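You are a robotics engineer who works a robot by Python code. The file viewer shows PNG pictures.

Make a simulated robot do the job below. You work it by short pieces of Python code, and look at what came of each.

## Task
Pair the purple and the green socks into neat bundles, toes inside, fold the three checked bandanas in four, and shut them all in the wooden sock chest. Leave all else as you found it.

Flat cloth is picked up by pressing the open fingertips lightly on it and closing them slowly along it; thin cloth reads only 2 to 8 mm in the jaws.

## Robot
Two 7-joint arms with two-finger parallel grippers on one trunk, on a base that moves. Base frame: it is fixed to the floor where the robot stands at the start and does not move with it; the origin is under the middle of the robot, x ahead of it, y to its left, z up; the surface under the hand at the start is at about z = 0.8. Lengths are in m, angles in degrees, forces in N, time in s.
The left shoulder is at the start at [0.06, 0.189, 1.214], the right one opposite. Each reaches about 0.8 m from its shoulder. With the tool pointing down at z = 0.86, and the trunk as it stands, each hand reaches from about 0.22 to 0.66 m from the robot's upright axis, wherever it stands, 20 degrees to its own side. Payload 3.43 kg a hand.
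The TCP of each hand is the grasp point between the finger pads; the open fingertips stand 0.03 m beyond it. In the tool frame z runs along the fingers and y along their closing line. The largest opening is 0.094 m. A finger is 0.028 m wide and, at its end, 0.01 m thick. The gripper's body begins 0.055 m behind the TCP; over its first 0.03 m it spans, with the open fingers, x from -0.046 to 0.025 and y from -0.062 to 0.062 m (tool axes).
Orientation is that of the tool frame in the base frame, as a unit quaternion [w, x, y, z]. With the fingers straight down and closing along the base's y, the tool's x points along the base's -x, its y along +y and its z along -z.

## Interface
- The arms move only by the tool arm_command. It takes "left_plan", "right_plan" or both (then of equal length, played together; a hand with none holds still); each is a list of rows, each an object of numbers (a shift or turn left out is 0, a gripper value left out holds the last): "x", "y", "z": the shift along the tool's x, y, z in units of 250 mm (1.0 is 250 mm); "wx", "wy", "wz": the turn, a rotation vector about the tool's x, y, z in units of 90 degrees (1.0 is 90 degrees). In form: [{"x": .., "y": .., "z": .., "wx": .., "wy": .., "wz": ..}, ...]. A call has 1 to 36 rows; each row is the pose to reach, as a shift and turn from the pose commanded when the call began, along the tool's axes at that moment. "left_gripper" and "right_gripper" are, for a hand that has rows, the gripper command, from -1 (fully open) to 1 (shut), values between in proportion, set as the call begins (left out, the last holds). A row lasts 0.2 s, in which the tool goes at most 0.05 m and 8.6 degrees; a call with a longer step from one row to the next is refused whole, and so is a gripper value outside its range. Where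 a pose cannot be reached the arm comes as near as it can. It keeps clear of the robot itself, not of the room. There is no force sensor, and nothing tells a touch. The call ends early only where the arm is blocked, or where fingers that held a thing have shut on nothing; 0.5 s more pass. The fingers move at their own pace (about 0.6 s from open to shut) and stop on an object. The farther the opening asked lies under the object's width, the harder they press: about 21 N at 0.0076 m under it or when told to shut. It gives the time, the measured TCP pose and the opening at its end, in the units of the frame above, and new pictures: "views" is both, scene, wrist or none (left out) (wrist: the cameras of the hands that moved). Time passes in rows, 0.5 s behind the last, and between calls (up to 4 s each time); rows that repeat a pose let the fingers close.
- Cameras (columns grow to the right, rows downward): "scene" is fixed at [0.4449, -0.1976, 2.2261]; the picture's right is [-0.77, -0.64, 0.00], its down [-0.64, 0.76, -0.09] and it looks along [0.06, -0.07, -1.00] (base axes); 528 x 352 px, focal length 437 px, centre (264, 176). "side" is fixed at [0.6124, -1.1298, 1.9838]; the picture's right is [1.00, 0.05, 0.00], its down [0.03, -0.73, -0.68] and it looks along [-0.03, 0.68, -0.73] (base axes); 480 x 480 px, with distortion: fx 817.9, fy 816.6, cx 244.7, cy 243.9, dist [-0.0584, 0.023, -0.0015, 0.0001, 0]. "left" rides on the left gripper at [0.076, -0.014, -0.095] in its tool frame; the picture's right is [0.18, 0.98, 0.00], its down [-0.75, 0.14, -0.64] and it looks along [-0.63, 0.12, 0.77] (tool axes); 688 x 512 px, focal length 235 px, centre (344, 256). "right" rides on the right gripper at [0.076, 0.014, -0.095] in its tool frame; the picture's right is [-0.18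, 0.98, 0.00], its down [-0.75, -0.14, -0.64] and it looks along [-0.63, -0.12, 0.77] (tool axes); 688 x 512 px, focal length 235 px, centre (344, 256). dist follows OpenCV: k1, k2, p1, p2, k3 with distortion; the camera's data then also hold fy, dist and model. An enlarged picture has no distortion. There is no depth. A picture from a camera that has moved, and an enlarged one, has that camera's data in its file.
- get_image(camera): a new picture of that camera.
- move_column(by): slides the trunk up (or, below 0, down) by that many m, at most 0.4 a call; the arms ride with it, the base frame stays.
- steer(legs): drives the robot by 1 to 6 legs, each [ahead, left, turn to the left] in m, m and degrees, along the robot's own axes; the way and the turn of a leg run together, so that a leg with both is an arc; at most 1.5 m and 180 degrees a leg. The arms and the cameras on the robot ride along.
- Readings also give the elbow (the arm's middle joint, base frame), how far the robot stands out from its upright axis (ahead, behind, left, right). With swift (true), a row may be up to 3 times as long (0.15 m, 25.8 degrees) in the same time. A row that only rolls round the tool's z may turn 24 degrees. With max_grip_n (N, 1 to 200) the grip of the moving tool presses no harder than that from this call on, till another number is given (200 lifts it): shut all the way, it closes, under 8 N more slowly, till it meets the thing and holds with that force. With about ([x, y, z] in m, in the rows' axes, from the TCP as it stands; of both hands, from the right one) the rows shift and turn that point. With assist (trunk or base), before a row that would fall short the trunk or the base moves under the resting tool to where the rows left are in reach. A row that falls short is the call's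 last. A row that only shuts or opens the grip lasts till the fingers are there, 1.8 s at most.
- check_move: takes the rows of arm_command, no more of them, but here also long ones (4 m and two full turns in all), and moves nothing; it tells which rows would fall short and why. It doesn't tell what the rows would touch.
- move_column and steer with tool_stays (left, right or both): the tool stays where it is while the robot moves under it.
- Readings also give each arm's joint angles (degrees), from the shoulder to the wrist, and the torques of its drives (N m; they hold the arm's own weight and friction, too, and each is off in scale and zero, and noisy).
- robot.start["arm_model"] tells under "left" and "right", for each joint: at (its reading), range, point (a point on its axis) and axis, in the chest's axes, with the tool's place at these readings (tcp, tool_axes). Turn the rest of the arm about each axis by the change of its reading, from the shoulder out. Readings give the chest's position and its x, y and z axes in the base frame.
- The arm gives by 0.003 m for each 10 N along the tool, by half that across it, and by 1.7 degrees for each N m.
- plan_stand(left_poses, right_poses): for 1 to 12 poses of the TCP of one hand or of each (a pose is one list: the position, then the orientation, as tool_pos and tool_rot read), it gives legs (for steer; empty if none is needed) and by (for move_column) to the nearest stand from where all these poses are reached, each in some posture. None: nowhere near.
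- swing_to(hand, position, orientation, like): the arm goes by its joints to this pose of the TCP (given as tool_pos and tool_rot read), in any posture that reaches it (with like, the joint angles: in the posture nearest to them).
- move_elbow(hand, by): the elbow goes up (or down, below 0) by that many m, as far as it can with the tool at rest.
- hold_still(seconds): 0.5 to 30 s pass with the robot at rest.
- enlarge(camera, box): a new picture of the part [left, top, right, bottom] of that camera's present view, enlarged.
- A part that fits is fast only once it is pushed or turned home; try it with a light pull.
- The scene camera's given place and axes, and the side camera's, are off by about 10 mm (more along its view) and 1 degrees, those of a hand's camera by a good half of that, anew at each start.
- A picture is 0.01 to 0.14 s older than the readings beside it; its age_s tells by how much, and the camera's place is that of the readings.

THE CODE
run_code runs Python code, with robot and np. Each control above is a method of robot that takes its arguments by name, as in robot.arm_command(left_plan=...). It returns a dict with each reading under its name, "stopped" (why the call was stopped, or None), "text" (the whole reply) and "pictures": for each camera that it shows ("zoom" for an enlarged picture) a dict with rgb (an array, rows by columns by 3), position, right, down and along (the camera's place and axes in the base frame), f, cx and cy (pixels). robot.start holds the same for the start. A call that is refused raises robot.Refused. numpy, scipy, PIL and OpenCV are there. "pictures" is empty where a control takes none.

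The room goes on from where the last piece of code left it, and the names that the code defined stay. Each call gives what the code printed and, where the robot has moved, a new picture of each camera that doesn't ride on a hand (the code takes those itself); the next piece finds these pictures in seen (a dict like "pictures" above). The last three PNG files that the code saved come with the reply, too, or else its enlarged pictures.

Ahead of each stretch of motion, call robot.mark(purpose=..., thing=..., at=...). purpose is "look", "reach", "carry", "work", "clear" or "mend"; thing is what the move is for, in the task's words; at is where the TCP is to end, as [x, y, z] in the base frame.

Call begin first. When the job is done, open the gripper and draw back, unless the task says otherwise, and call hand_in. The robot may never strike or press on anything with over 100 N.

Request:
begin()

```text
The code runs in /workdir/runs/start0.
time: 0.0
left_tool_pos: [0.4473, 0.0481, 1.0083]
left_tool_rot: [-0.005, -0.001, 1.0, 0.0]
left_finger_gap: 0.094
left_joint angles: [-19.9, 33.2, 17.8, 95.1, 0.4, 34.3, 19.7]
left_joint torques: [-0.22, -12.48, -8.44, -3.18, 0.15, 0.07, -0.02]
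left_elbow: [0.2782, 0.11, 1.42]
right_tool_pos: [0.3278, -0.2485, 1.0124]
right_tool_rot: [-0.001, -0.003, 1.0, 0.001]
right_finger_gap: 0.094
right_joint angles: [12.5, 14.5, 24.4, 125.5, 0.1, 15.7, -13.0]
right_joint torques: [0.44, -9.25, -7.52, -1.93, -0.09, 0.01, -0.12]
right_elbow: [0.2219, -0.2251, 1.4699]
trunk travel left (down, up): [-0.786, 0.204]
robot x, y, heading: [0.0006, -0.0028, -0.1]
stands out: [0.5, 0.23, 0.27, 0.31]
chest position: [0.0017, -0.0009, 1.2137]
chest axes: [[1.0, 0.0, -0.0015], [0.0, 1.0, 0.0006], [0.0015, -0.0006, 1.0]]
at 0 s; pictures: scene, side
```

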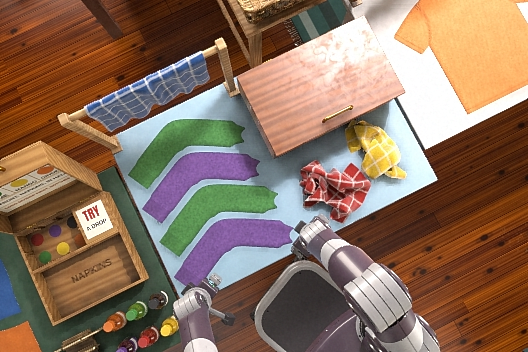

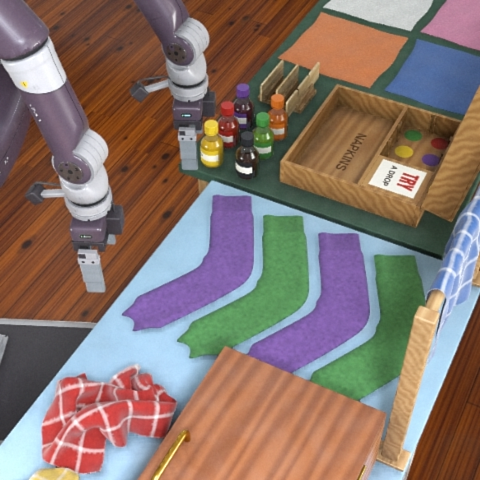

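```python
import numpy as np, cv2
from PIL import Image
print(robot.start.keys())
for k,v in robot.start['pictures'].items():
    print(k,{a:b for a,b in v.items() if a!='rgb'}, v['rgb'].shape)
print(robot.start['arm_model'])
r=robot.enlarge(camera='scene',box=[100,0,460,320])
print(r['text'])
z=r['pictures']['zoom']; print({a:b for a,b in z.items() if a!='rgb'}, z['rgb'].shape)
Image.fromarray(z['rgb']).save('a.png')
r=robot.get_image(camera='left'); Image.fromarray(r['pictures']['left']['rgb']).save('l.png')
print({a:b for a,b in r['pictures']['left'].items() if a!='rgb'})
r=robot.get_image(camera='right'); Image.fromarray(r['pictures']['right']['rgb']).save('r.png')
```

```text
dict_keys(['stopped', 'text', 'time', 'left_tool_pos', 'left_tool_rot', 'left_finger_gap', 'left_joint angles', 'left_joint torques', 'left_elbow', 'right_tool_pos', 'right_tool_rot', 'right_finger_gap', 'right_joint angles', 'right_joint torques', 'right_elbow', 'trunk travel left (down, up)', 'robot x, y, heading', 'stands out', 'chest position', 'chest axes', 'pictures', 'arm_model'])
scene {'position': array([ 0.4449, -0.1976,  2.2261]), 'right': array([-0.7677, -0.6408,  0.    ]), 'down': array([-0.6383,  0.7647, -0.0885]), 'along': array([ 0.0567, -0.068 , -0.9961]), 'f': 436.7, 'cx': 264.0, 'cy': 176.0, 'age_s': 0.041} (352, 528, 3)
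right {'position': array([ 0.2514, -0.2352,  1.1079]), 'right': array([1.794e-01, 9.838e-01, 4.000e-04]), 'down': array([ 0.7563, -0.1382,  0.6394]), 'along': array([ 0.6291, -0.1144, -0.7689]), 'f': 235.4, 'cx': 344.0, 'cy': 256.0, 'age_s': 0.05} (512, 688, 3)
left {'position': array([0.3725, 0.0344, 1.104 ]), 'right': array([-0.1842,  0.9829,  0.0017]), 'down': array([0.7604, 0.1414, 0.6339]), 'along': array([ 0.6228,  0.118 , -0.7734]), 'f': 235.4, 'cx': 344.0, 'cy': 256.0, 'age_s': 0.026} (512, 688, 3)
side {'position': array([ 0.6124, -1.1298,  1.9838]), 'right': array([0.9989, 0.0459, 0.    ]), 'down': array([ 0.0336, -0.7311, -0.6815]), 'along': array([-0.0313,  0.6808, -0.7318]), 'f': 817.9, 'cx': 244.7, 'cy': 243.9, 'fy': 816.6, 'dist': array([-0.0584,  0.023 , -0.0015,  0.0001,  0.    ]), 'model': 'radial', 'age_s': 0.04} (480, 480, 3)
{'left': {'at': [-19.88, 33.24, 17.76, 95.09, 0.37, 34.32, 19.69], 'range': [[-129.0, 129.0], [-18.0, 155.0], [-26.0, 95.0], [2.0, 147.0], [-164.0, 164.0], [-115.0, 55.0], [-172.0, 172.0]], 'point': [[0.0583, 0.1895, -0.0996], [0.0581, 0.1896, 0.0004], [0.1398, 0.1601, 0.1333], [0.2762, 0.1107, 0.2065], [0.3488, 0.0845, 0.1541], [0.4455, 0.0495, 0.0016], [0.445, 0.0494, -0.0684]], 'axis': [[-0.0015, 0.0006, 1.0], [0.3401, 0.9404, -0.0001], [0.3401, 0.9404, -0.0001], [0.3401, 0.9404, -0.0001], [-0.5258, 0.1902, 0.8291], [0.335, 0.9422, -0.0037], [0.0066, 0.0016, 1.0]], 'slides': [False, False, False, False, False, False, False], 'tcp': [0.4441, 0.0492, -0.2034], 'tool_axes': [[-1.0, -0.002, 0.0066], [-0.002, 1.0, -0.0016], [-0.0066, -0.0016, -1.0]]}, 'right': {'at': [12.51, 14.47, 24.36, 125.48, 0.06, 15.72, -12.96], 'range': [[-129.0, 129.0], [-18.0, 155.0], [-26.0, 95.0], [2.0, 147.0], [-164.0, 164.0], [-115.0, 55.0], [-172.0, 172.0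]], 'point': [[0.0583, -0.1881, -0.0994], [0.0581, -0.1881, 0.0006], [0.0966, -0.1966, 0.1544], [0.22, -0.2239, 0.2565], [0.2756, -0.2363, 0.1827], [0.3244, -0.2472, 0.0057], [0.3245, -0.2472, -0.0643]], 'axis': [[0.0015, -0.0006, -1.0], [0.2167, 0.9762, -0.0003], [0.2167, 0.9762, -0.0003], [0.2167, 0.9762, -0.0003], [0.2654, -0.0592, -0.9623], [0.2177, 0.976, 0.0], [0.001, -0.0002, -1.0]], 'slides': [False, False, False, False, False, False, False], 'tcp': [0.3246, -0.2472, -0.1993], 'tool_axes': [[-1.0, -0.0067, -0.001], [-0.0067, 1.0, -0.0002], [0.001, -0.0002, -1.0]]}}
1.10 times; it has an f, cx and cy of its own
{'position': array([ 0.4449, -0.1976,  2.2261]), 'right': array([-0.7677, -0.6408,  0.    ]), 'down': array([-0.6383,  0.7647, -0.0885]), 'along': array([ 0.0567, -0.068 , -0.9961]), 'f': 480.4, 'cx': 246.4, 'cy': 193.6, 'age_s': 0.041} (352, 528, 3)
{'position': array([0.3725, 0.0344, 1.104 ]), 'right': array([-0.1842,  0.9829,  0.0017]), 'down': array([0.7604, 0.1414, 0.6339]), 'along': array([ 0.6228,  0.118 , -0.7734]), 'f': 235.4, 'cx': 344.0, 'cy': 256.0, 'age_s': 0.026}
at 0 s; pictures: a.png, l.png, r.png
```

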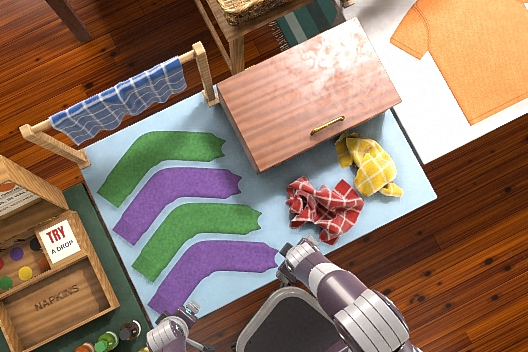

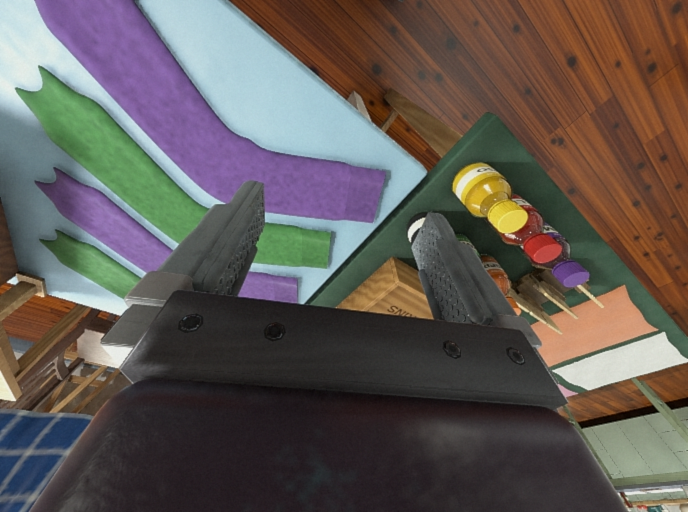

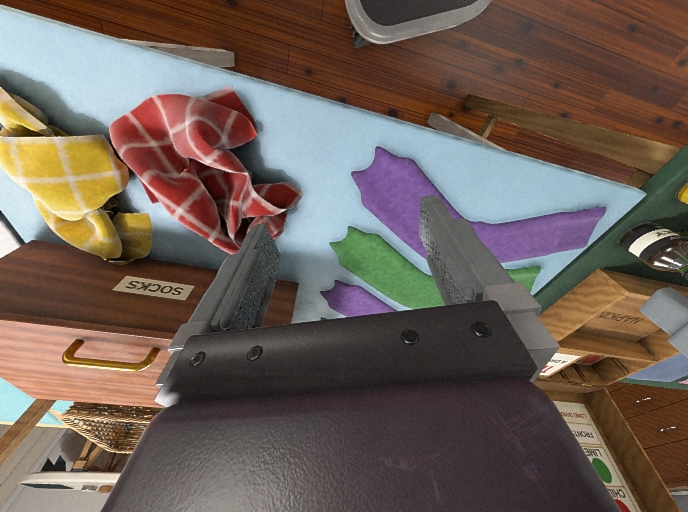

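```python
def zoom(cam,box,name=None,scale=2):
    r=robot.enlarge(camera=cam,box=box)
    z=r['pictures']['zoom']
    if name:
        im=Image.fromarray(z['rgb']); 
        if scale!=1: im=im.resize((im.width*scale,im.height*scale),Image.LANCZOS)
        im.save(name)
    return z
Z1=zoom('scene',[110,100,310,300],'a.png')
Z2=zoom('scene',[260,100,440,250],'b.png')
Z3=zoom('scene',[220,0,420,170],'c.png')
for z in (Z1,Z2,Z3): print(z['f'],z['cx'],z['cy'],z['rgb'].shape)
```

```text
768.7 359.0 133.8 (352, 528, 3)
1024.9 62.2 178.3 (352, 528, 3)
904.3 148.0 364.4 (352, 528, 3)
at 0 s; pictures: a.png, b.png, c.png
```

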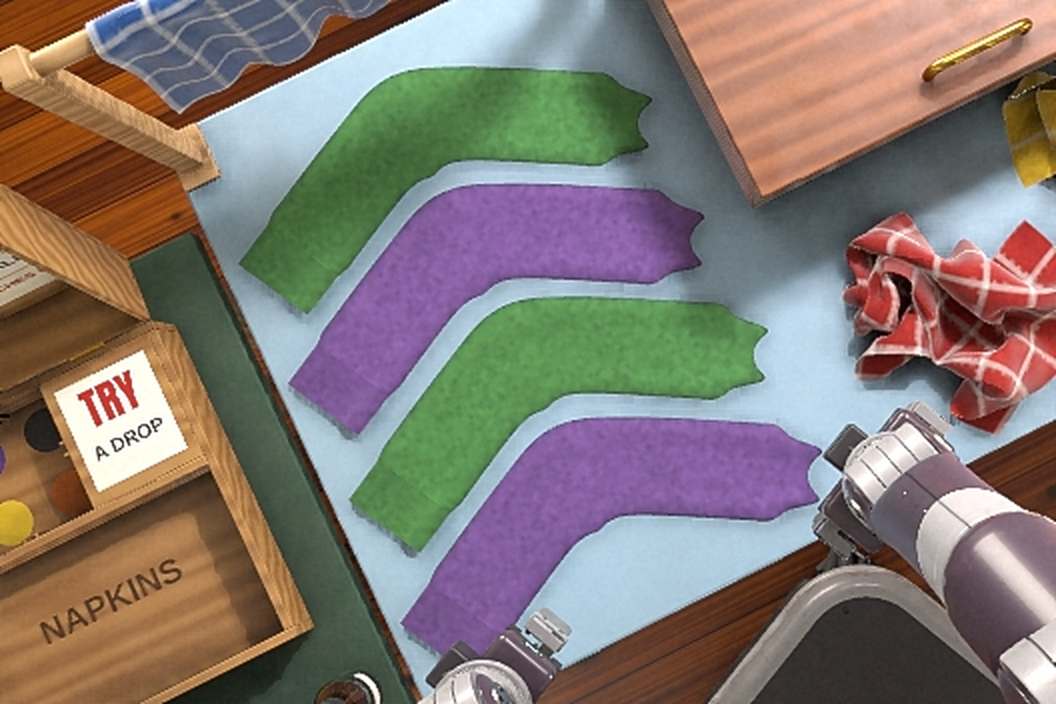

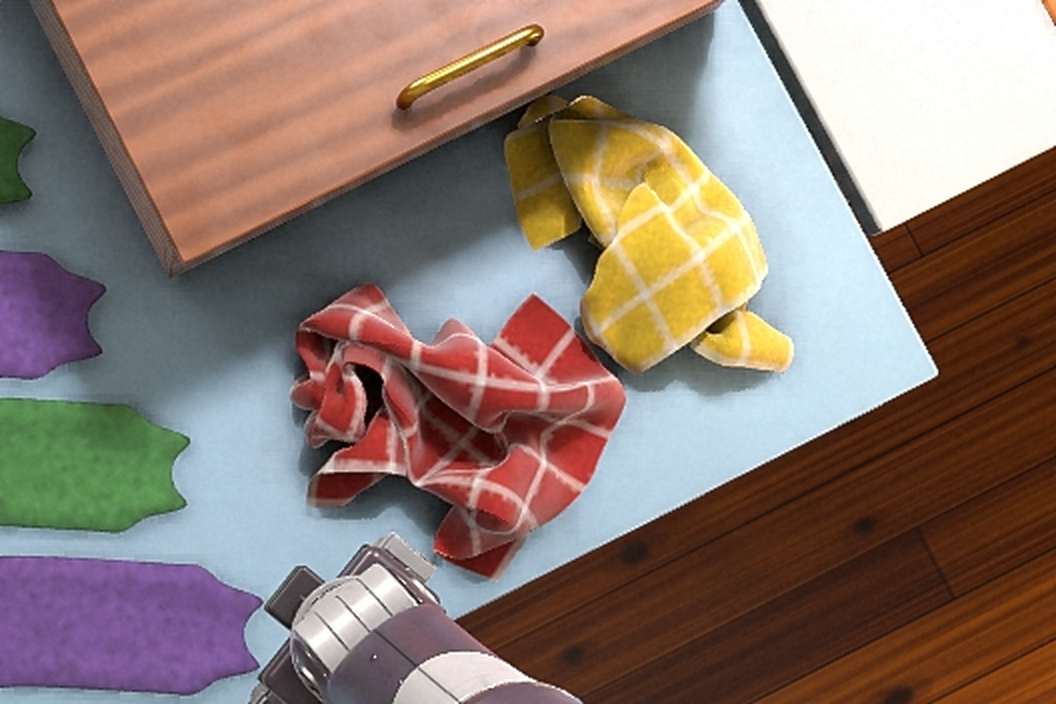

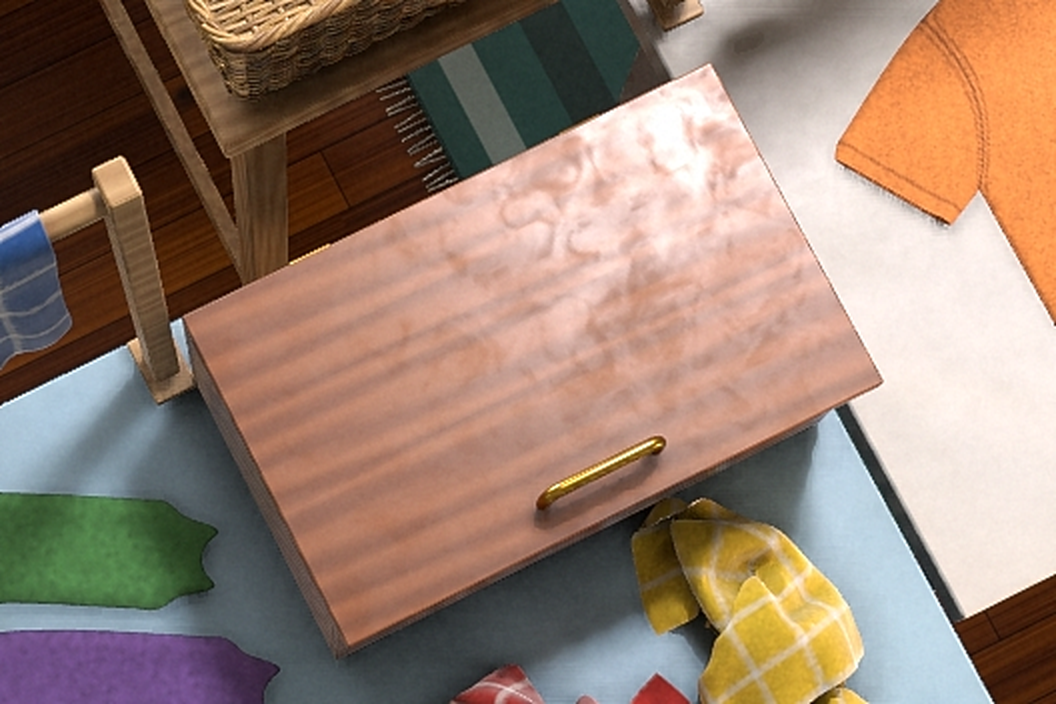

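```python
Z4=zoom('scene',[50,20,250,170],'a.png')
Z5=zoom('side',[100,170,480,480],'b.png')
Z6=zoom('side',[0,320,240,480],'c.png')
for z in (Z4,Z5,Z6): print(z['f'],z['cx'],z['cy'],z['rgb'].shape)
```

```text
1024.9 531.5 366.1 (352, 528, 3)
1023.8 182.4 169.9 (480, 480, 3)
1618.2 489.2 -10.1 (480, 480, 3)
at 0 s; pictures: a.png, b.png, c.png
```

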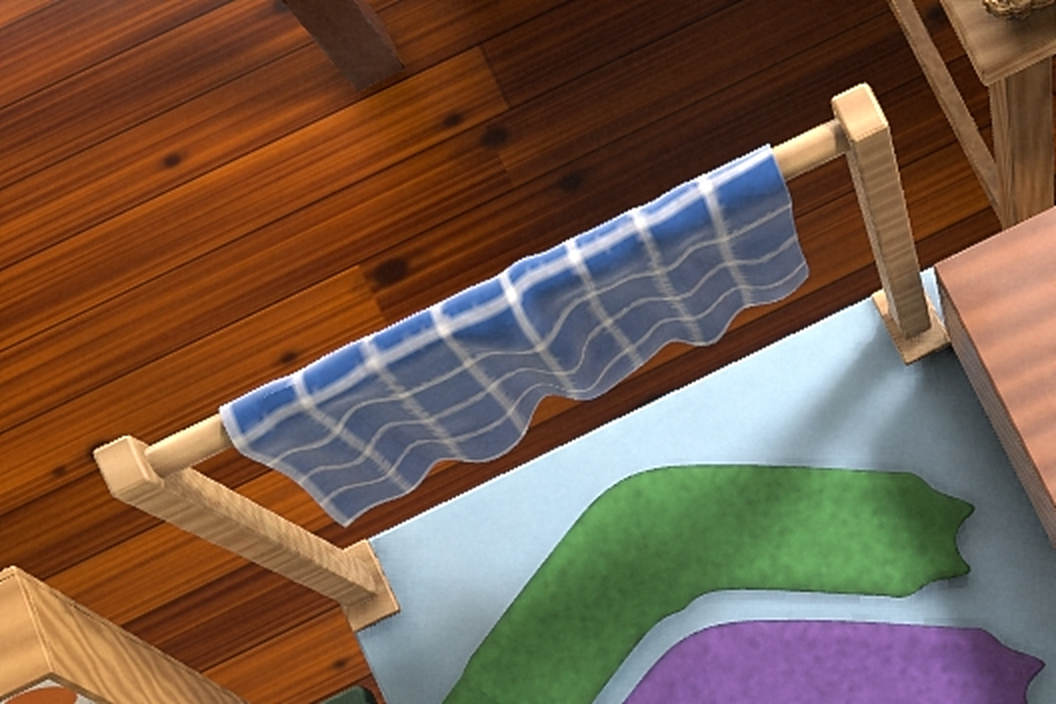

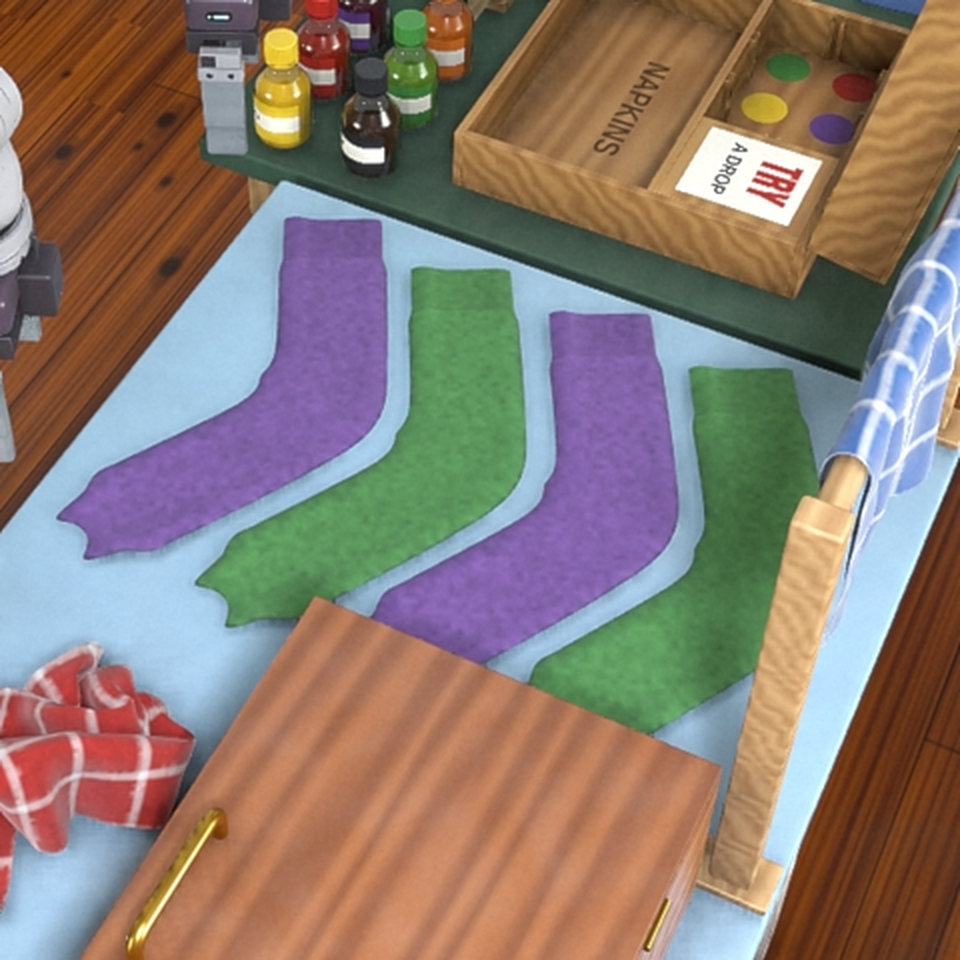

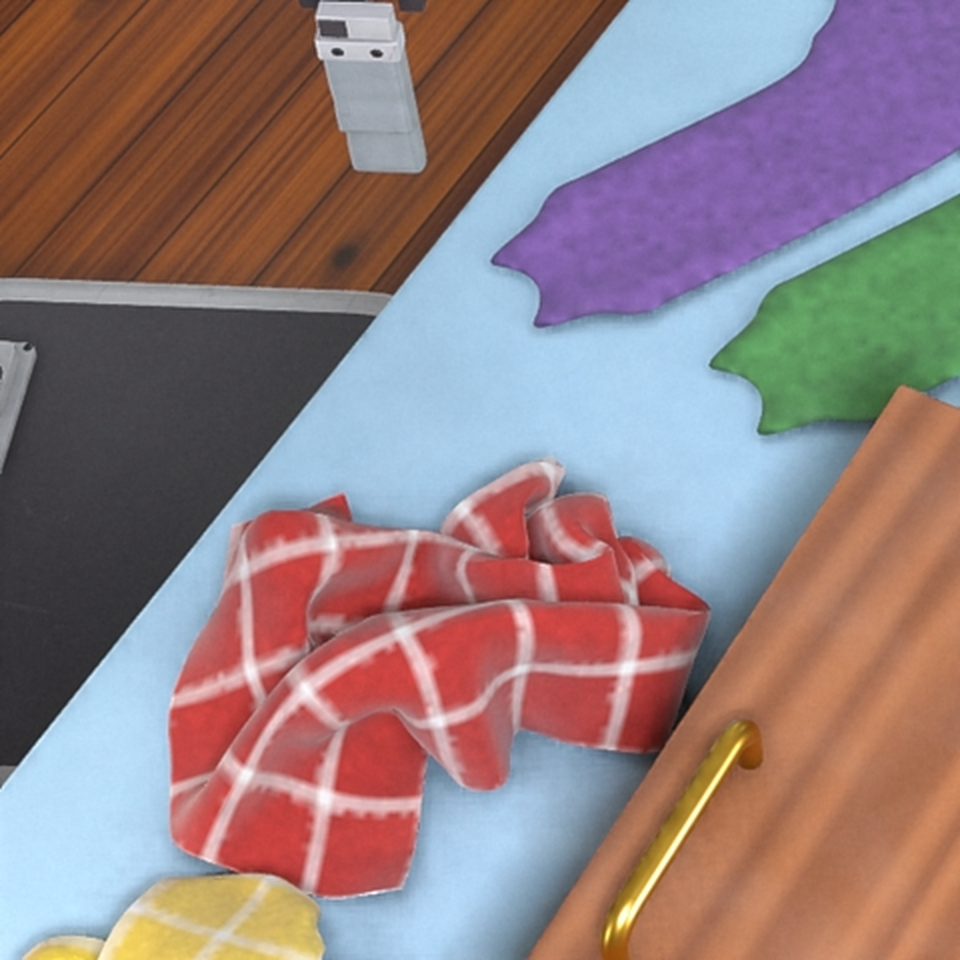

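```python
def ray(c,u,v):
    x=(u-c['cx'])/c['f']; y=(v-c['cy'])/c.get('fy',c['f'])
    if 'dist' in c and c['dist'] is not None:
        K=np.array([[c['f'],0,c['cx']],[0,c['fy'],c['cy']],[0,0,1]])
        p=cv2.undistortPoints(np.array([[[u,v]]],float),K,np.array(c['dist']))[0,0]; x,y=p
    d=np.array(c['along'])+x*np.array(c['right'])+y*np.array(c['down'])
    return np.array(c['position'],float),d/np.linalg.norm(d)
def onz(c,u,v,z):
    o,d=ray(c,u,v); return o+d*(z-o[2])/d[2]
def tri(*obs):
    A=np.zeros((3,3));b=np.zeros(3)
    rs=[ray(*o) for o in obs]
    for o,d in rs:
        M=np.eye(3)-np.outer(d,d);A+=M;b+=M@o
    p=np.linalg.solve(A,b)
    return p,[float(np.linalg.norm((np.eye(3)-np.outer(d,d))@(p-o))) for o,d in rs]
def proj(c,P):
    P=np.asarray(P,float); q=P-np.array(c['position'])
    x=q@np.array(c['right']);y=q@np.array(c['down']);z=q@np.array(c['along'])
    x=x/z;y=y/z
    if 'dist' in c and c['dist'] is not None:
        k1,k2,p1,p2,k3=c['dist'];r2=x*x+y*y;s=1+k1*r2+k2*r2**2+k3*r2**3
        x,y=x*s+2*p1*x*y+p2*(r2+2*x*x),y*s+p1*(r2+2*y*y)+2*p2*x*y
    return np.stack([c['cx']+c['f']*x,c['cy']+c.get('fy',c['f'])*y],-1)
np.set_printoptions(precision=4,suppress=True)
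S0=robot.start['pictures']
L0=robot.get_image(camera='left')['pictures']['left'];R0=robot.get_image(camera='right')['pictures']['right']
h=lambda c,u,v:(c,(u-0.5)/2,(v-0.5)/2)
pts={
'P1 toe a':[h(Z1,821,452),h(Z5,58,517),(R0,378,147)],
'P1 toe b':[h(Z1,817,500),h(Z5,86,558),(R0,350,172)],
}
print(tri(h(Z1,821,452),h(Z5,86,558),(R0,350,172)))
print(tri(h(Z1,817,500),h(Z5,58,517),(R0,378,147)))
print('g toe',tri(h(Z1,767,329),h(Z5,227,626),(R0,329,243),(L0,15,88)))
print('g toe',tri(h(Z1,765,377),h(Z5,195,582),(R0,349,226),(L0,39,65)))
print('g toe hand',tri((R0,329,243),(L0,15,88)),tri((R0,349,226),(L0,39,65)))
print('g toe fixed',tri(h(Z1,767,329),h(Z5,227,626)),tri(h(Z1,765,377),h(Z5,195,582)))
print('table corner', tri(h(Z5,281,181),(L0,427,172),(R0,644,190)),tri((L0,427,172),(R0,644,190)))
print('p cuff', tri(h(Z5,286,218),(L0,390,171),(R0,606,207)),tri((L0,390,171),(R0,606,207)))
print('p cuff2', tri(h(Z5,381,221),(L0,378,221),(R0,588,246),h(Z1,402,625)),tri((L0,378,221),(R0,588,246)))
print('chest FL top',tri(h(Z3,346,646),h(Z5,315,597)))
print('chest BL top',tri(h(Z3,184,316),h(Z5,719,767)))
print('handle L',tri(h(Z3,543,500),h(Z5,215,817),(R0,150,364)))
print('handle R',tri(h(Z3,660,442),h(Z5,134,942),(R0,68,357)))
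print('post top',tri(h(Z4,862,110),h(Z5,822,517)))
print('blue end',tri(h(Z4,770,146),h(Z5,845,455)))
```

```text
(array([ 0.3595, -0.2379,  0.7894]), [0.020217275615701847, 0.009812720616274672, 0.012585823000760832])
(array([ 0.3343, -0.1992,  0.7854]), [0.019201586253712724, 0.008105682968882477, 0.012349398433703801])
g toe (array([ 0.4642, -0.295 ,  0.7995]), [0.017287722929135024, 0.015378521452808724, 0.007788414864139396, 0.009937224627360911])
g toe (array([ 0.438 , -0.2586,  0.7997]), [0.01686035881137866, 0.01513032564295201, 0.007625491516311463, 0.009611665102207786])
g toe hand (array([ 0.458 , -0.2952,  0.8106]), [0.005482123150168775, 0.005482123150168801]) (array([ 0.4329, -0.2594,  0.8107]), [0.005532608814134955, 0.005532608814134924])
g toe fixed (array([ 0.4644, -0.281 ,  0.7625]), [0.009119448618978229, 0.009119448618978189]) (array([ 0.4372, -0.2445,  0.7645]), [0.009543006870471214, 0.009543006870471347])
table corner (array([0.4738, 0.1731, 0.7781]), [0.006174869782996214, 0.00794453177422362, 0.001924468671683863]) (array([0.4664, 0.1642, 0.7875]), [0.003424405340532168, 0.0034244053405321773])
p cuff (array([0.4819, 0.1175, 0.7897]), [0.006272130893314577, 0.01095455380659773, 0.005190969295390671]) (array([0.4731, 0.11  , 0.8011]), [0.006699038832551583, 0.006699038832551673])
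p cuff2 (array([0.556 , 0.1313, 0.7843]), [0.012746217756464878, 0.009297999046319052, 0.010241428336713388, 0.021414230172393578]) (array([0.5468, 0.1161, 0.8012]), [0.005417104816510525, 0.005417104816510473])
chest FL top (array([ 0.5379, -0.3571,  0.9081]), [0.006621853157687913, 0.0066218531576879135])
chest BL top (array([ 0.7889, -0.4712,  0.9085]), [0.005884276352850523, 0.005884276352850679])
handle L (array([ 0.4961, -0.5326,  0.9566]), [0.012754673625773205, 0.011274259945692512, 0.009327792715537424])
handle R (array([ 0.4594, -0.615 ,  0.9602]), [0.011741204949646115, 0.009295964215978511, 0.007694806780800576])
post top (array([ 0.8145, -0.4629,  1.1423]), [0.004714101830983421, 0.0047141018309835945])
blue end (array([ 0.8365, -0.4161,  1.139 ]), [0.00038347812463879216, 0.00038347812463898])
at 0 s; pictures: none, as the robot has not moved
```

```python
import time
A=zoom('left',[300,130,420,250],'a.png',1.0 and 1)
B=zoom('right',[310,120,470,260],'b.png',1)
C=zoom('right',[100,0,688,220],'c.png',2)
```

```text
at 0 s; pictures: a.png, b.png, c.png
```

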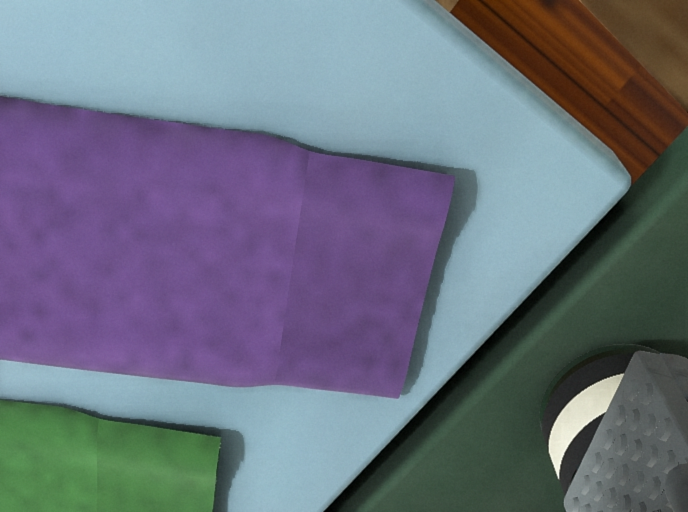

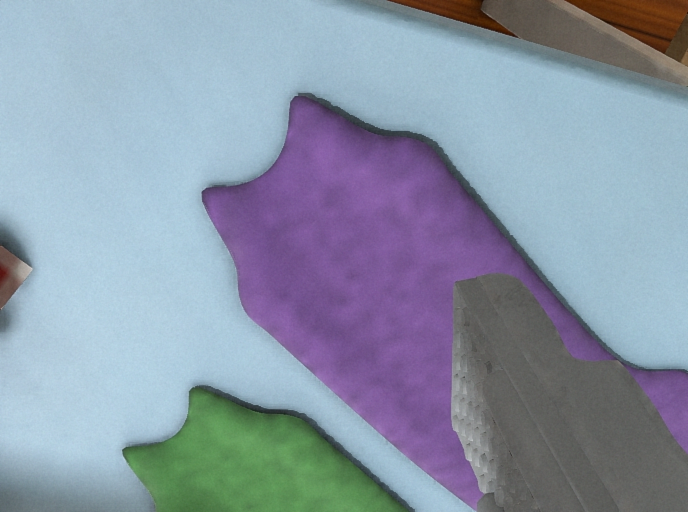

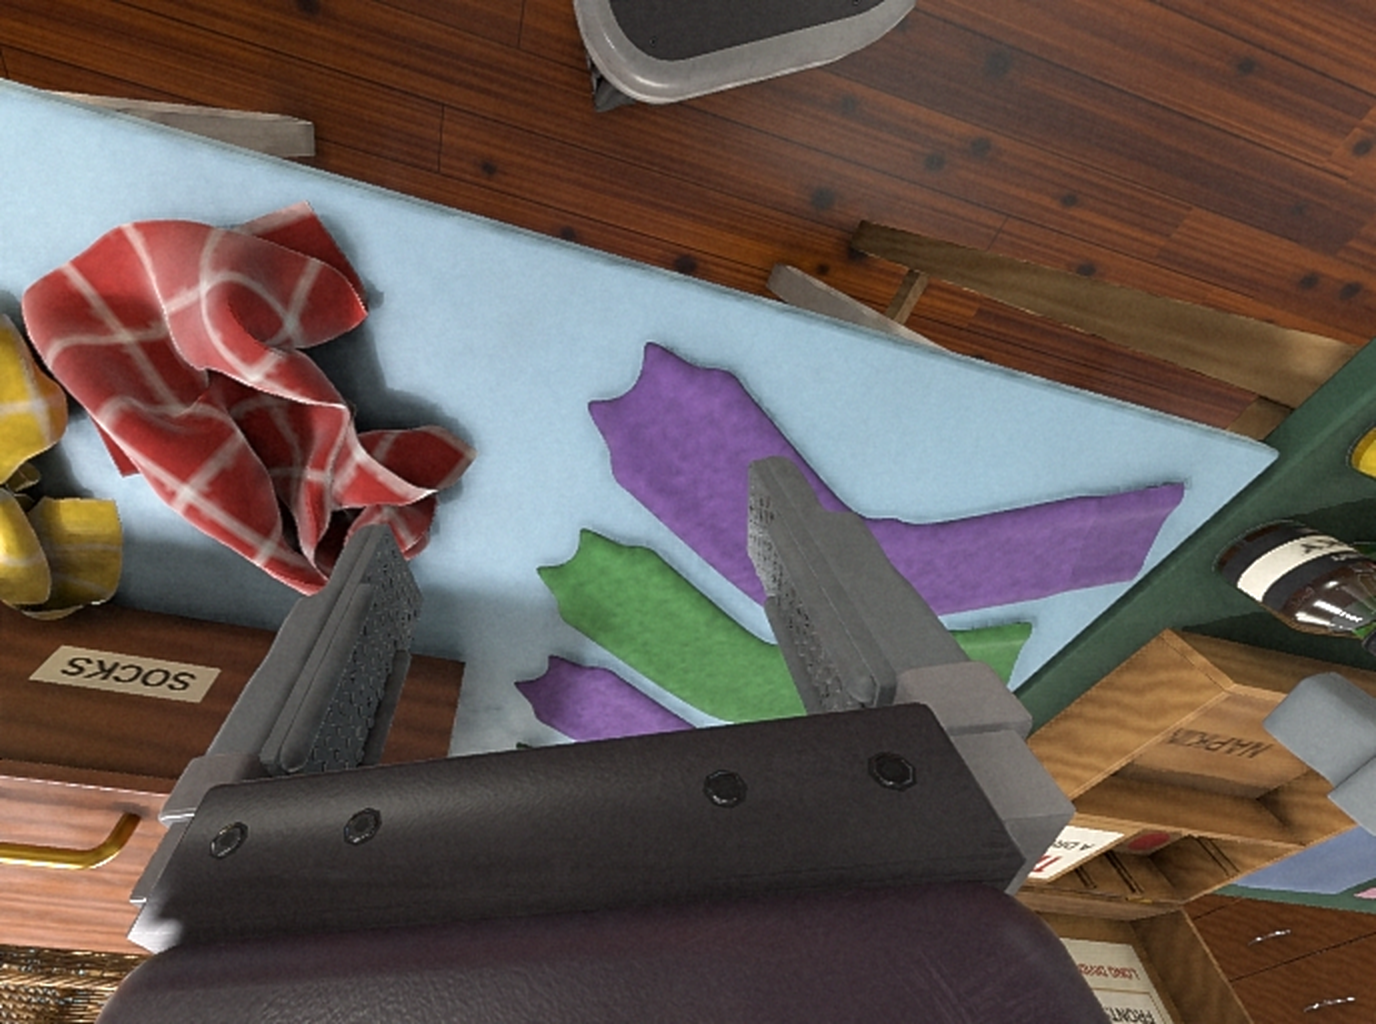

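```python
SC=S0['scene'];SD=S0['side']
zt=0.79
for n,p in {'FL':(L0,427,172),'FLr':(R0,644,190),'FR':h(Z2,938,374),'F mid':h(Z2,460,615),'F mid2':h(Z1,570,660),'left edge':h(Z1,200,215),'back':h(Z4,372,540),'back2':h(Z4,875,297),'right':h(Z2,742,0)}.items():
    print(n,onz(*p,zt))
print('floor')
for n,p in {'legL':h(C,770,290),'legL2':h(C,780,265),'legR':h(C,313,122),'legR2':h(C,313,155),'green leg':h(C,855,245),'wheel':h(C,600,110)}.items():
    print(n,onz(*p,0))
for zb in (0.2,0.3):
  print('base',zb,[onz(SC,u,v,zb)[:2] for u,v in [(303,260),(290,266),(256,315),(258,333),(320,262)]], onz(*h(C,650,102),zb),onz(*h(C,915,0),zb))
  print(tri(h(C,650,102),h(Z1,870,568)))
def topview(c,z,x0,x1,y0,y1,res=0.001,th=0.0,org=(0,0)):
    # picture: up = +u, left = +v
    U=np.arange(x1,x0,-res);V=np.arange(y1,y0,-res)
    uu,vv=np.meshgrid(U,V,indexing='ij')
    cs,sn=np.cos(th),np.sin(th)
    P=np.stack([org[0]+uu*cs-vv*sn,org[1]+uu*sn+vv*cs,np.full_like(uu,z)],-1)
    q=proj(c,P).astype(np.float32)
    return cv2.remap(c['rgb'],q[...,0],q[...,1],cv2.INTER_CUBIC)
TH=np.radians(-24.4)
im=topview(SC,0.79,0.1,1.15,-0.85,0.6,0.0012,TH)
Image.fromarray(im).save('a.png')
```

```text
FL [0.4626 0.1646 0.79  ]
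FLr [0.468 0.16  0.79 ]
FR [ 0.0803 -0.6527  0.79  ]
F mid [ 0.2323 -0.3067  0.79  ]
F mid2 [0.4    0.0686 0.79  ]
left edge [ 0.9332 -0.0216  0.79  ]
back [ 0.9911 -0.0867  0.79  ]
back2 [ 0.8313 -0.4498  0.79  ]
right [ 0.3523 -0.7748  0.79  ]
floor
legL [0.5155 0.0768 0.    ]
legL2 [0.4792 0.0921 0.    ]
legR [ 0.1589 -0.6172  0.    ]
legR2 [ 0.1952 -0.6357  0.    ]
green leg [0.4719 0.2161 0.    ]
wheel [ 0.2236 -0.1861  0.    ]
base 0.2 [array([ 0.1756, -0.1539]), array([ 0.2041, -0.0948]), array([0.183 , 0.1726]), array([0.1251, 0.2276]), array([ 0.1102, -0.1968])] [ 0.2324 -0.1337  0.2   ] [0.2006 0.1674 0.2   ]
(array([ 0.2355, -0.1796,  0.6949]), [0.011788153641538795, 0.011788153641538797])
base 0.3 [array([ 0.1889, -0.156 ]), array([ 0.216 , -0.0999]), array([0.1959, 0.1543]), array([0.1409, 0.2066]), array([ 0.1267, -0.1968])] [ 0.2345 -0.1449  0.3   ] [0.2062 0.123  0.3   ]
(array([ 0.2355, -0.1796,  0.6949]), [0.011788153641538795, 0.011788153641538797])
at 0 s; pictures: a.png
```

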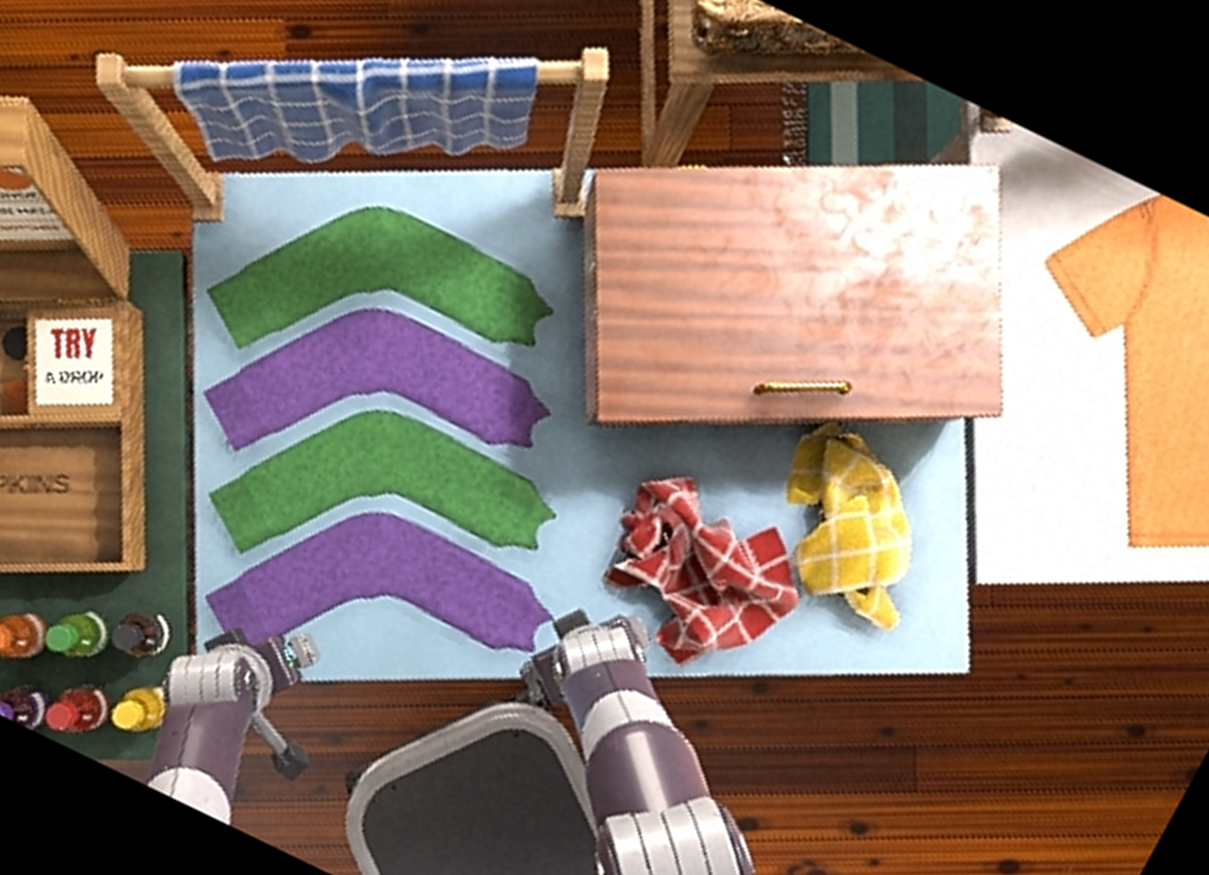

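```python
from scipy.spatial.transform import Rotation as Rot
from scipy.optimize import least_squares
EU=np.array([np.cos(TH),np.sin(TH),0]);EV=np.array([-np.sin(TH),np.cos(TH),0]);EZ=np.array([0,0,1.])
def W(u,v,z): return u*EU+v*EV+z*EZ
def T(p): p=np.asarray(p); return np.stack([p@EU,p@EV,p@EZ],-1)
CAL={k:np.zeros(6) for k in ('scene','side','left','right')}
def fix(c,name,cal=None):
    d=(CAL[name] if cal is None else cal)
    M=np.stack([c['right'],c['down'],c['along']],1)
    uu,_,vv=np.linalg.svd(M);M=uu@vv
    M2=M@Rot.from_rotvec(d[3:]).as_matrix()
    o=dict(c);o['position']=np.array(c['position'])+M@d[:3];o['right'],o['down'],o['along']=M2.T
    o['raw']=c;o['name']=name
    return o
def pic(cam): return fix(robot.get_image(camera=cam)['pictures'][cam],cam)
def zm(cam,box): return fix(robot.enlarge(camera=cam,box=[float(b) for b in box])['pictures']['zoom'],cam)
def zoom_at(cam,P,rad,base=None):
    c=base or pic(cam);H,Wd=c['rgb'].shape[:2]
    P=np.asarray(P,float)
    q=proj(c,np.array([P+a*rad*EU+b*rad*EV for a in(-1,1) for b in(-1,1)]))
    lo=np.clip(q.min(0),0,[Wd,H]);hi=np.clip(q.max(0),0,[Wd,H])
    if (hi-lo).min()<8: return None
    return zm(cam,[int(lo[0]),int(lo[1]),int(np.ceil(hi[0])),int(np.ceil(hi[1]))])
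def cmask(rgb,col):
    hsv=cv2.cvtColor(cv2.GaussianBlur(rgb,(3,3),0),cv2.COLOR_RGB2HSV);hh,s,v=[hsv[...,i].astype(int) for i in range(3)]
    if col=='p': return (hh>120)&(hh<152)&(s>70)&(v>45)
    if col=='g': return (hh>42)&(hh<75)&(s>80)&(v>40)
    if col=='r': return ((hh<8)|(hh>168))&(s>90)&(v>40)
    if col=='y': return (hh>18)&(hh<34)&(s>100)&(v>60)
    if col=='b': return (hh>100)&(hh<122)&(s>100)&(v>40)
# approximate sock corners from the top view
def tv2uv(px,py): return 1.15-py*0.0012,0.6-px*0.0012
feat={}
for nm,col,cs in [('G2','g',[(207,288),(238,349),(553,311),(534,345)]),('P2','p',[(205,391),(235,450),(551,412),(531,447)]),('G1','g',[(209,492),(240,552),(556,515),(537,549)]),('P1','p',[(205,595),(236,655),(554,617),(533,650)])]:
    for j,(c_,dr) in enumerate(zip(cs,[(0.32,0.95),(-0.95,0.32),(0.1,-1),(-0.8,-0.6)])):
        feat[nm+str(j)]=(col,np.array(tv2uv(*c_)),np.array(dr))
base={k:pic(k) for k in CAL}
def detect(cam,key,guess,zs,rad=0.04,tol=0.028):
    col,_,dr=feat[key]
    z=zoom_at(cam,W(*guess,zs),rad,base[cam])
    if z is None: return None
    m=cv2.morphologyEx(cmask(z['rgb'],col).astype(np.uint8),cv2.MORPH_OPEN,np.ones((3,3),np.uint8))
    ys,xs=np.nonzero(m-cv2.erode(m,np.ones((3,3),np.uint8)))
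    if len(xs)<20: return None
    P=np.array([T(onz(z,x,y,zs))[:2] for x,y in zip(xs,ys)])
    ok=np.linalg.norm(P-guess,axis=1)<tol
    if ok.sum()<5: return None
    s=np.where(ok,P@dr,-9);i=s.argmax()
    near=s>s[i]-0.0004
    return z,xs[near].mean(),ys[near].mean(),P[near].mean(0)
off={}
for cam,pp in {'scene':h(Z1,765,377),'side':h(Z5,195,582),'left':(L0,39,65),'right':(R0,349,226)}.items():
    off[cam]=T(onz(*pp,0.79))[:2]-feat['G13'][1]
print(off)
det={};tiles=[]
for cam in CAL:
    row=[]
    for key in feat:
        o=off[cam]
        r=detect(cam,key,feat[key][1]+o,0.79,tol=0.02)
        t=np.zeros((90,90,3),np.uint8)
        if r:
            det[cam,key]=r;z,x,y,P=r
            im=z['rgb'].copy();cv2.circle(im,(int(x),int(y)),5,(255,0,0),2)
            im=np.pad(im,((90,90),(90,90),(0,0)));t=cv2.resize(im[int(y):int(y)+180,int(x):int(x)+180],(90,90),interpolation=cv2.INTER_AREA)
        row.append(t)
    tiles.append(np.hstack(row))
Image.fromarray(np.vstack(tiles)).save('a.png')
for key in feat: print(key,[ (det[c,key][3].round(3) if (c,key) in det else None) for c in CAL])
```

```text
{'scene': array([-0.0001, -0.002 ]), 'side': array([ 0.0268, -0.0079]), 'left': array([ 0.0158, -0.0274]), 'right': array([ 0.0293, -0.0089])}
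G20 [array([0.8  , 0.352]), array([0.832, 0.337]), None, None]
G21 [array([0.73 , 0.313]), array([0.761, 0.303]), None, None]
G22 [array([ 0.774, -0.064]), None, array([ 0.792, -0.093]), None]
G23 [array([ 0.734, -0.042]), None, array([ 0.752, -0.07 ]), array([ 0.77 , -0.052])]
P20 [array([0.678, 0.356]), array([0.711, 0.343]), array([0.693, 0.326]), None]
P21 [array([0.607, 0.317]), array([0.639, 0.308]), array([0.63 , 0.292]), None]
P22 [array([ 0.652, -0.06 ]), None, array([ 0.671, -0.087]), array([ 0.686, -0.07 ])]
P23 [array([ 0.612, -0.038]), None, array([ 0.631, -0.065]), array([ 0.645, -0.048])]
G10 [array([0.556, 0.349]), array([0.59 , 0.337]), array([0.578, 0.325]), array([0.584, 0.342])]
G11 [array([0.484, 0.311]), array([0.518, 0.304]), array([0.508, 0.288]), array([0.519, 0.307])]
G12 [array([ 0.53 , -0.067]), array([ 0.559, -0.076]), array([ 0.549, -0.093]), array([ 0.561, -0.076])]
G13 [array([ 0.49 , -0.045]), array([ 0.52 , -0.054]), array([ 0.508, -0.07 ]), array([ 0.521, -0.053])]
P10 [array([0.433, 0.354]), array([0.469, 0.342]), array([0.456, 0.332]), array([0.464, 0.346])]
P11 [array([0.375, 0.3  ]), array([0.396, 0.309]), array([0.384, 0.295]), array([0.395, 0.311])]
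P12 [array([ 0.407, -0.064]), array([ 0.437, -0.071]), None, array([ 0.438, -0.072])]
P13 [array([ 0.359, -0.042]), array([ 0.398, -0.049]), None, array([ 0.398, -0.049])]
at 0 s; pictures: a.png
```

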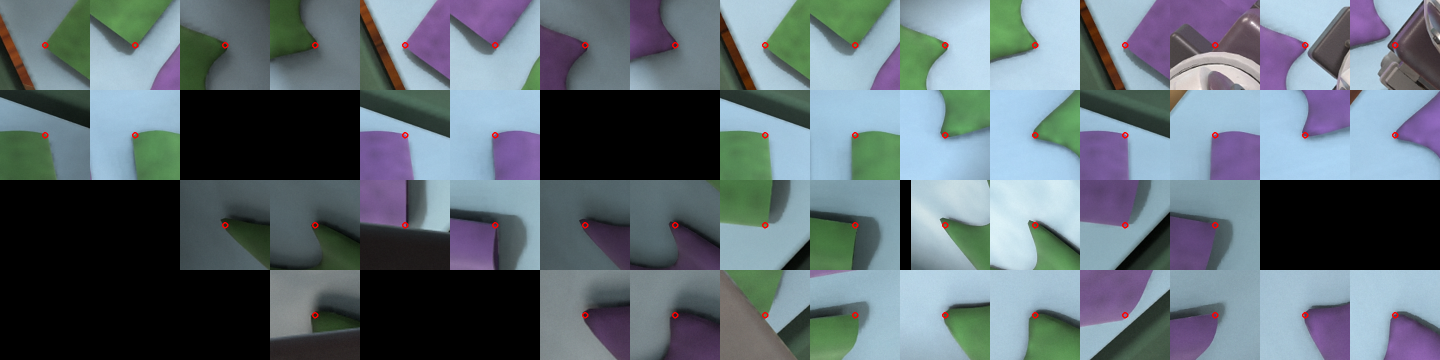

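```python
def Rq(q): return Rot.from_quat([q[1],q[2],q[3],q[0]]).as_matrix()
OBS=[]  # (camname, rawcam, u, v, key, sigma_rad)
def addobs(name,c,u,v,key,sig=0.001):
    c=c.get('raw',c); OBS.append((name,{k:w for k,w in c.items() if k!='rgb'},u,v,key,sig))
bad={('scene','P11'),('scene','P13'),('left','P20'),('right','G10')}
for (cam,key),(z,x,y,P) in det.items():
    if (cam,key) in bad: continue
    addobs(cam,z,x,y,key,0.0007 if cam in('scene','side') else 0.002)
for key,obs in {'cFL':[('scene',h(Z3,346,646)),('side',h(Z5,315,597))],'cBL':[('scene',h(Z3,184,316)),('side',h(Z5,719,767))],
  'hL':[('scene',h(Z3,543,500)),('side',h(Z5,215,817))],'post':[('scene',h(Z4,862,110)),('side',h(Z5,822,517))]}.items():
    for n,o in obs: addobs(n,*o,key,0.001)
KNOWN={}
st=robot.start
KNOWN['tipR']=(np.array(st['right_tool_pos'])+Rq(st['right_tool_rot'])@[0,-0.057,0.03],0.004)
KNOWN['tipL']=(np.array(st['left_tool_pos'])+Rq(st['left_tool_rot'])@[0,-0.057,0.03],0.004)
addobs('side',*h(Z6,388,172),'tipR');addobs('side',*h(Z5,227,153),'tipL')
PLANE={k:0.003 for k in feat}
ZPRIOR=[0.80,0.02]
def bundle(verbose=True):
    keys=sorted({o[4] for o in OBS});names=list(CAL)
    P0=[]
    for k in keys:
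        ob=[(fix(o[1],o[0]),o[2],o[3]) for o in OBS if o[4]==k]
        P0.append(KNOWN[k][0] if k in KNOWN else (onz(*ob[0],0.795) if (k in PLANE or len(ob)<2) else tri(*ob)[0]))
    x0=np.concatenate([CAL[n] for n in names]+[[0.795]]+P0)
    def f(x):
        cal={n:x[6*i:6*i+6] for i,n in enumerate(names)};zs=x[24];P=dict(zip(keys,x[25:].reshape(-1,3)))
        r=[]
        for n,c,u,v,k,s in OBS:
            r+=list((proj(fix(c,n,cal[n]),P[k])-[u,v])/c['f']/s)
        for n in names:
            s=[0.008,0.008,0.015]+[np.radians(0.8)]*3 if n in('scene','side') else [0.004,0.004,0.006]+[np.radians(0.5)]*3
            r+=list(cal[n]/s)
        for k in keys:
            if k in KNOWN: r+=list((P[k]-KNOWN[k][0])/KNOWN[k][1])
            if k in PLANE: r.append((P[k][2]-zs)/PLANE[k])
        r.append((zs-ZPRIOR[0])/ZPRIOR[1])
        return np.array(r)
    s=least_squares(f,x0,loss='soft_l1',f_scale=2,x_scale=0.01)
    for i,n in enumerate(names): CAL[n]=s.x[6*i:6*i+6].copy()
    PT=dict(zip(keys,s.x[25:].reshape(-1,3)))
    cov=np.linalg.inv(s.jac.T@s.jac);sd=np.sqrt(np.diag(cov))
    if verbose:
        for n in names: print(n,CAL[n][:3],np.degrees(CAL[n][3:]))
        print('zs',s.x[24],sd[24],'cost',s.cost,len(OBS))
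        for i,k in enumerate(keys): print(k,T(PT[k]),sd[25+3*i:28+3*i])
        r=s.fun[:2*len(OBS)].reshape(-1,2)
        print([(o[0],o[4],r[i].round(1)) for i,o in enumerate(OBS) if np.abs(r[i]).max()>2])
    return PT
PT=bundle()
```

```text
scene [ 0.0024 -0.0024  0.0148] [0.8545 0.1414 0.6421]
side [ 0.0052 -0.0055  0.0059] [-0.0746 -0.6428  0.1377]
left [0.001  0.0025 0.0021] [-0.6387  0.0741 -0.2134]
right [-0.0017 -0.0028 -0.0053] [ 0.3647 -0.121   0.2846]
zs 0.7988731935031647 0.004270906837562108 cost 11.387731243141944 57
G10 [0.5784 0.3278 0.7979] [0.0037 0.0038 0.0044]
G11 [0.5083 0.2907 0.8003] [0.0033 0.0036 0.0044]
G12 [ 0.5491 -0.081   0.7988] [0.0028 0.003  0.0041]
G13 [ 0.5099 -0.0587  0.798 ] [0.0027 0.0029 0.0041]
G20 [0.8196 0.3277 0.798 ] [0.005  0.0041 0.0047]
G21 [0.7492 0.2906 0.8006] [0.0044 0.0039 0.0046]
G22 [ 0.7898 -0.0813  0.7991] [0.0039 0.0038 0.0048]
G23 [ 0.7499 -0.0592  0.799 ] [0.0037 0.0035 0.0046]
P10 [0.4576 0.3335 0.798 ] [0.0033 0.004  0.0045]
P11 [0.3878 0.2966 0.8001] [0.003  0.0039 0.0044]
P12 [ 0.4283 -0.0765  0.7991] [0.0026 0.0028 0.0042]
P13 [ 0.3893 -0.0542  0.7985] [0.0026 0.0028 0.0044]
P20 [0.699  0.333  0.7978] [0.0043 0.004  0.0047]
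P21 [0.6285 0.2956 0.8001] [0.0038 0.0037 0.0044]
P22 [ 0.6692 -0.076   0.7986] [0.0032 0.0033 0.0044]
P23 [ 0.6302 -0.0539  0.7984] [0.0031 0.0031 0.0043]
cBL [ 0.9106 -0.1208  0.9443] [0.0042 0.0041 0.0045]
cFL [ 0.6438 -0.1185  0.9406] [0.0029 0.0032 0.0043]
hL [ 0.6724 -0.2882  0.9589] [0.0031 0.0039 0.0043]
post [ 0.9299 -0.1011  1.1673] [0.0042 0.004  0.0045]
tipL [0.4113 0.1777 0.9791] [0.0027 0.0034 0.0033]
tipR [ 0.4251 -0.1444  0.9811] [0.0026 0.0033 0.0035]
[]
at 0 s; pictures: none, as the robot has not moved
```

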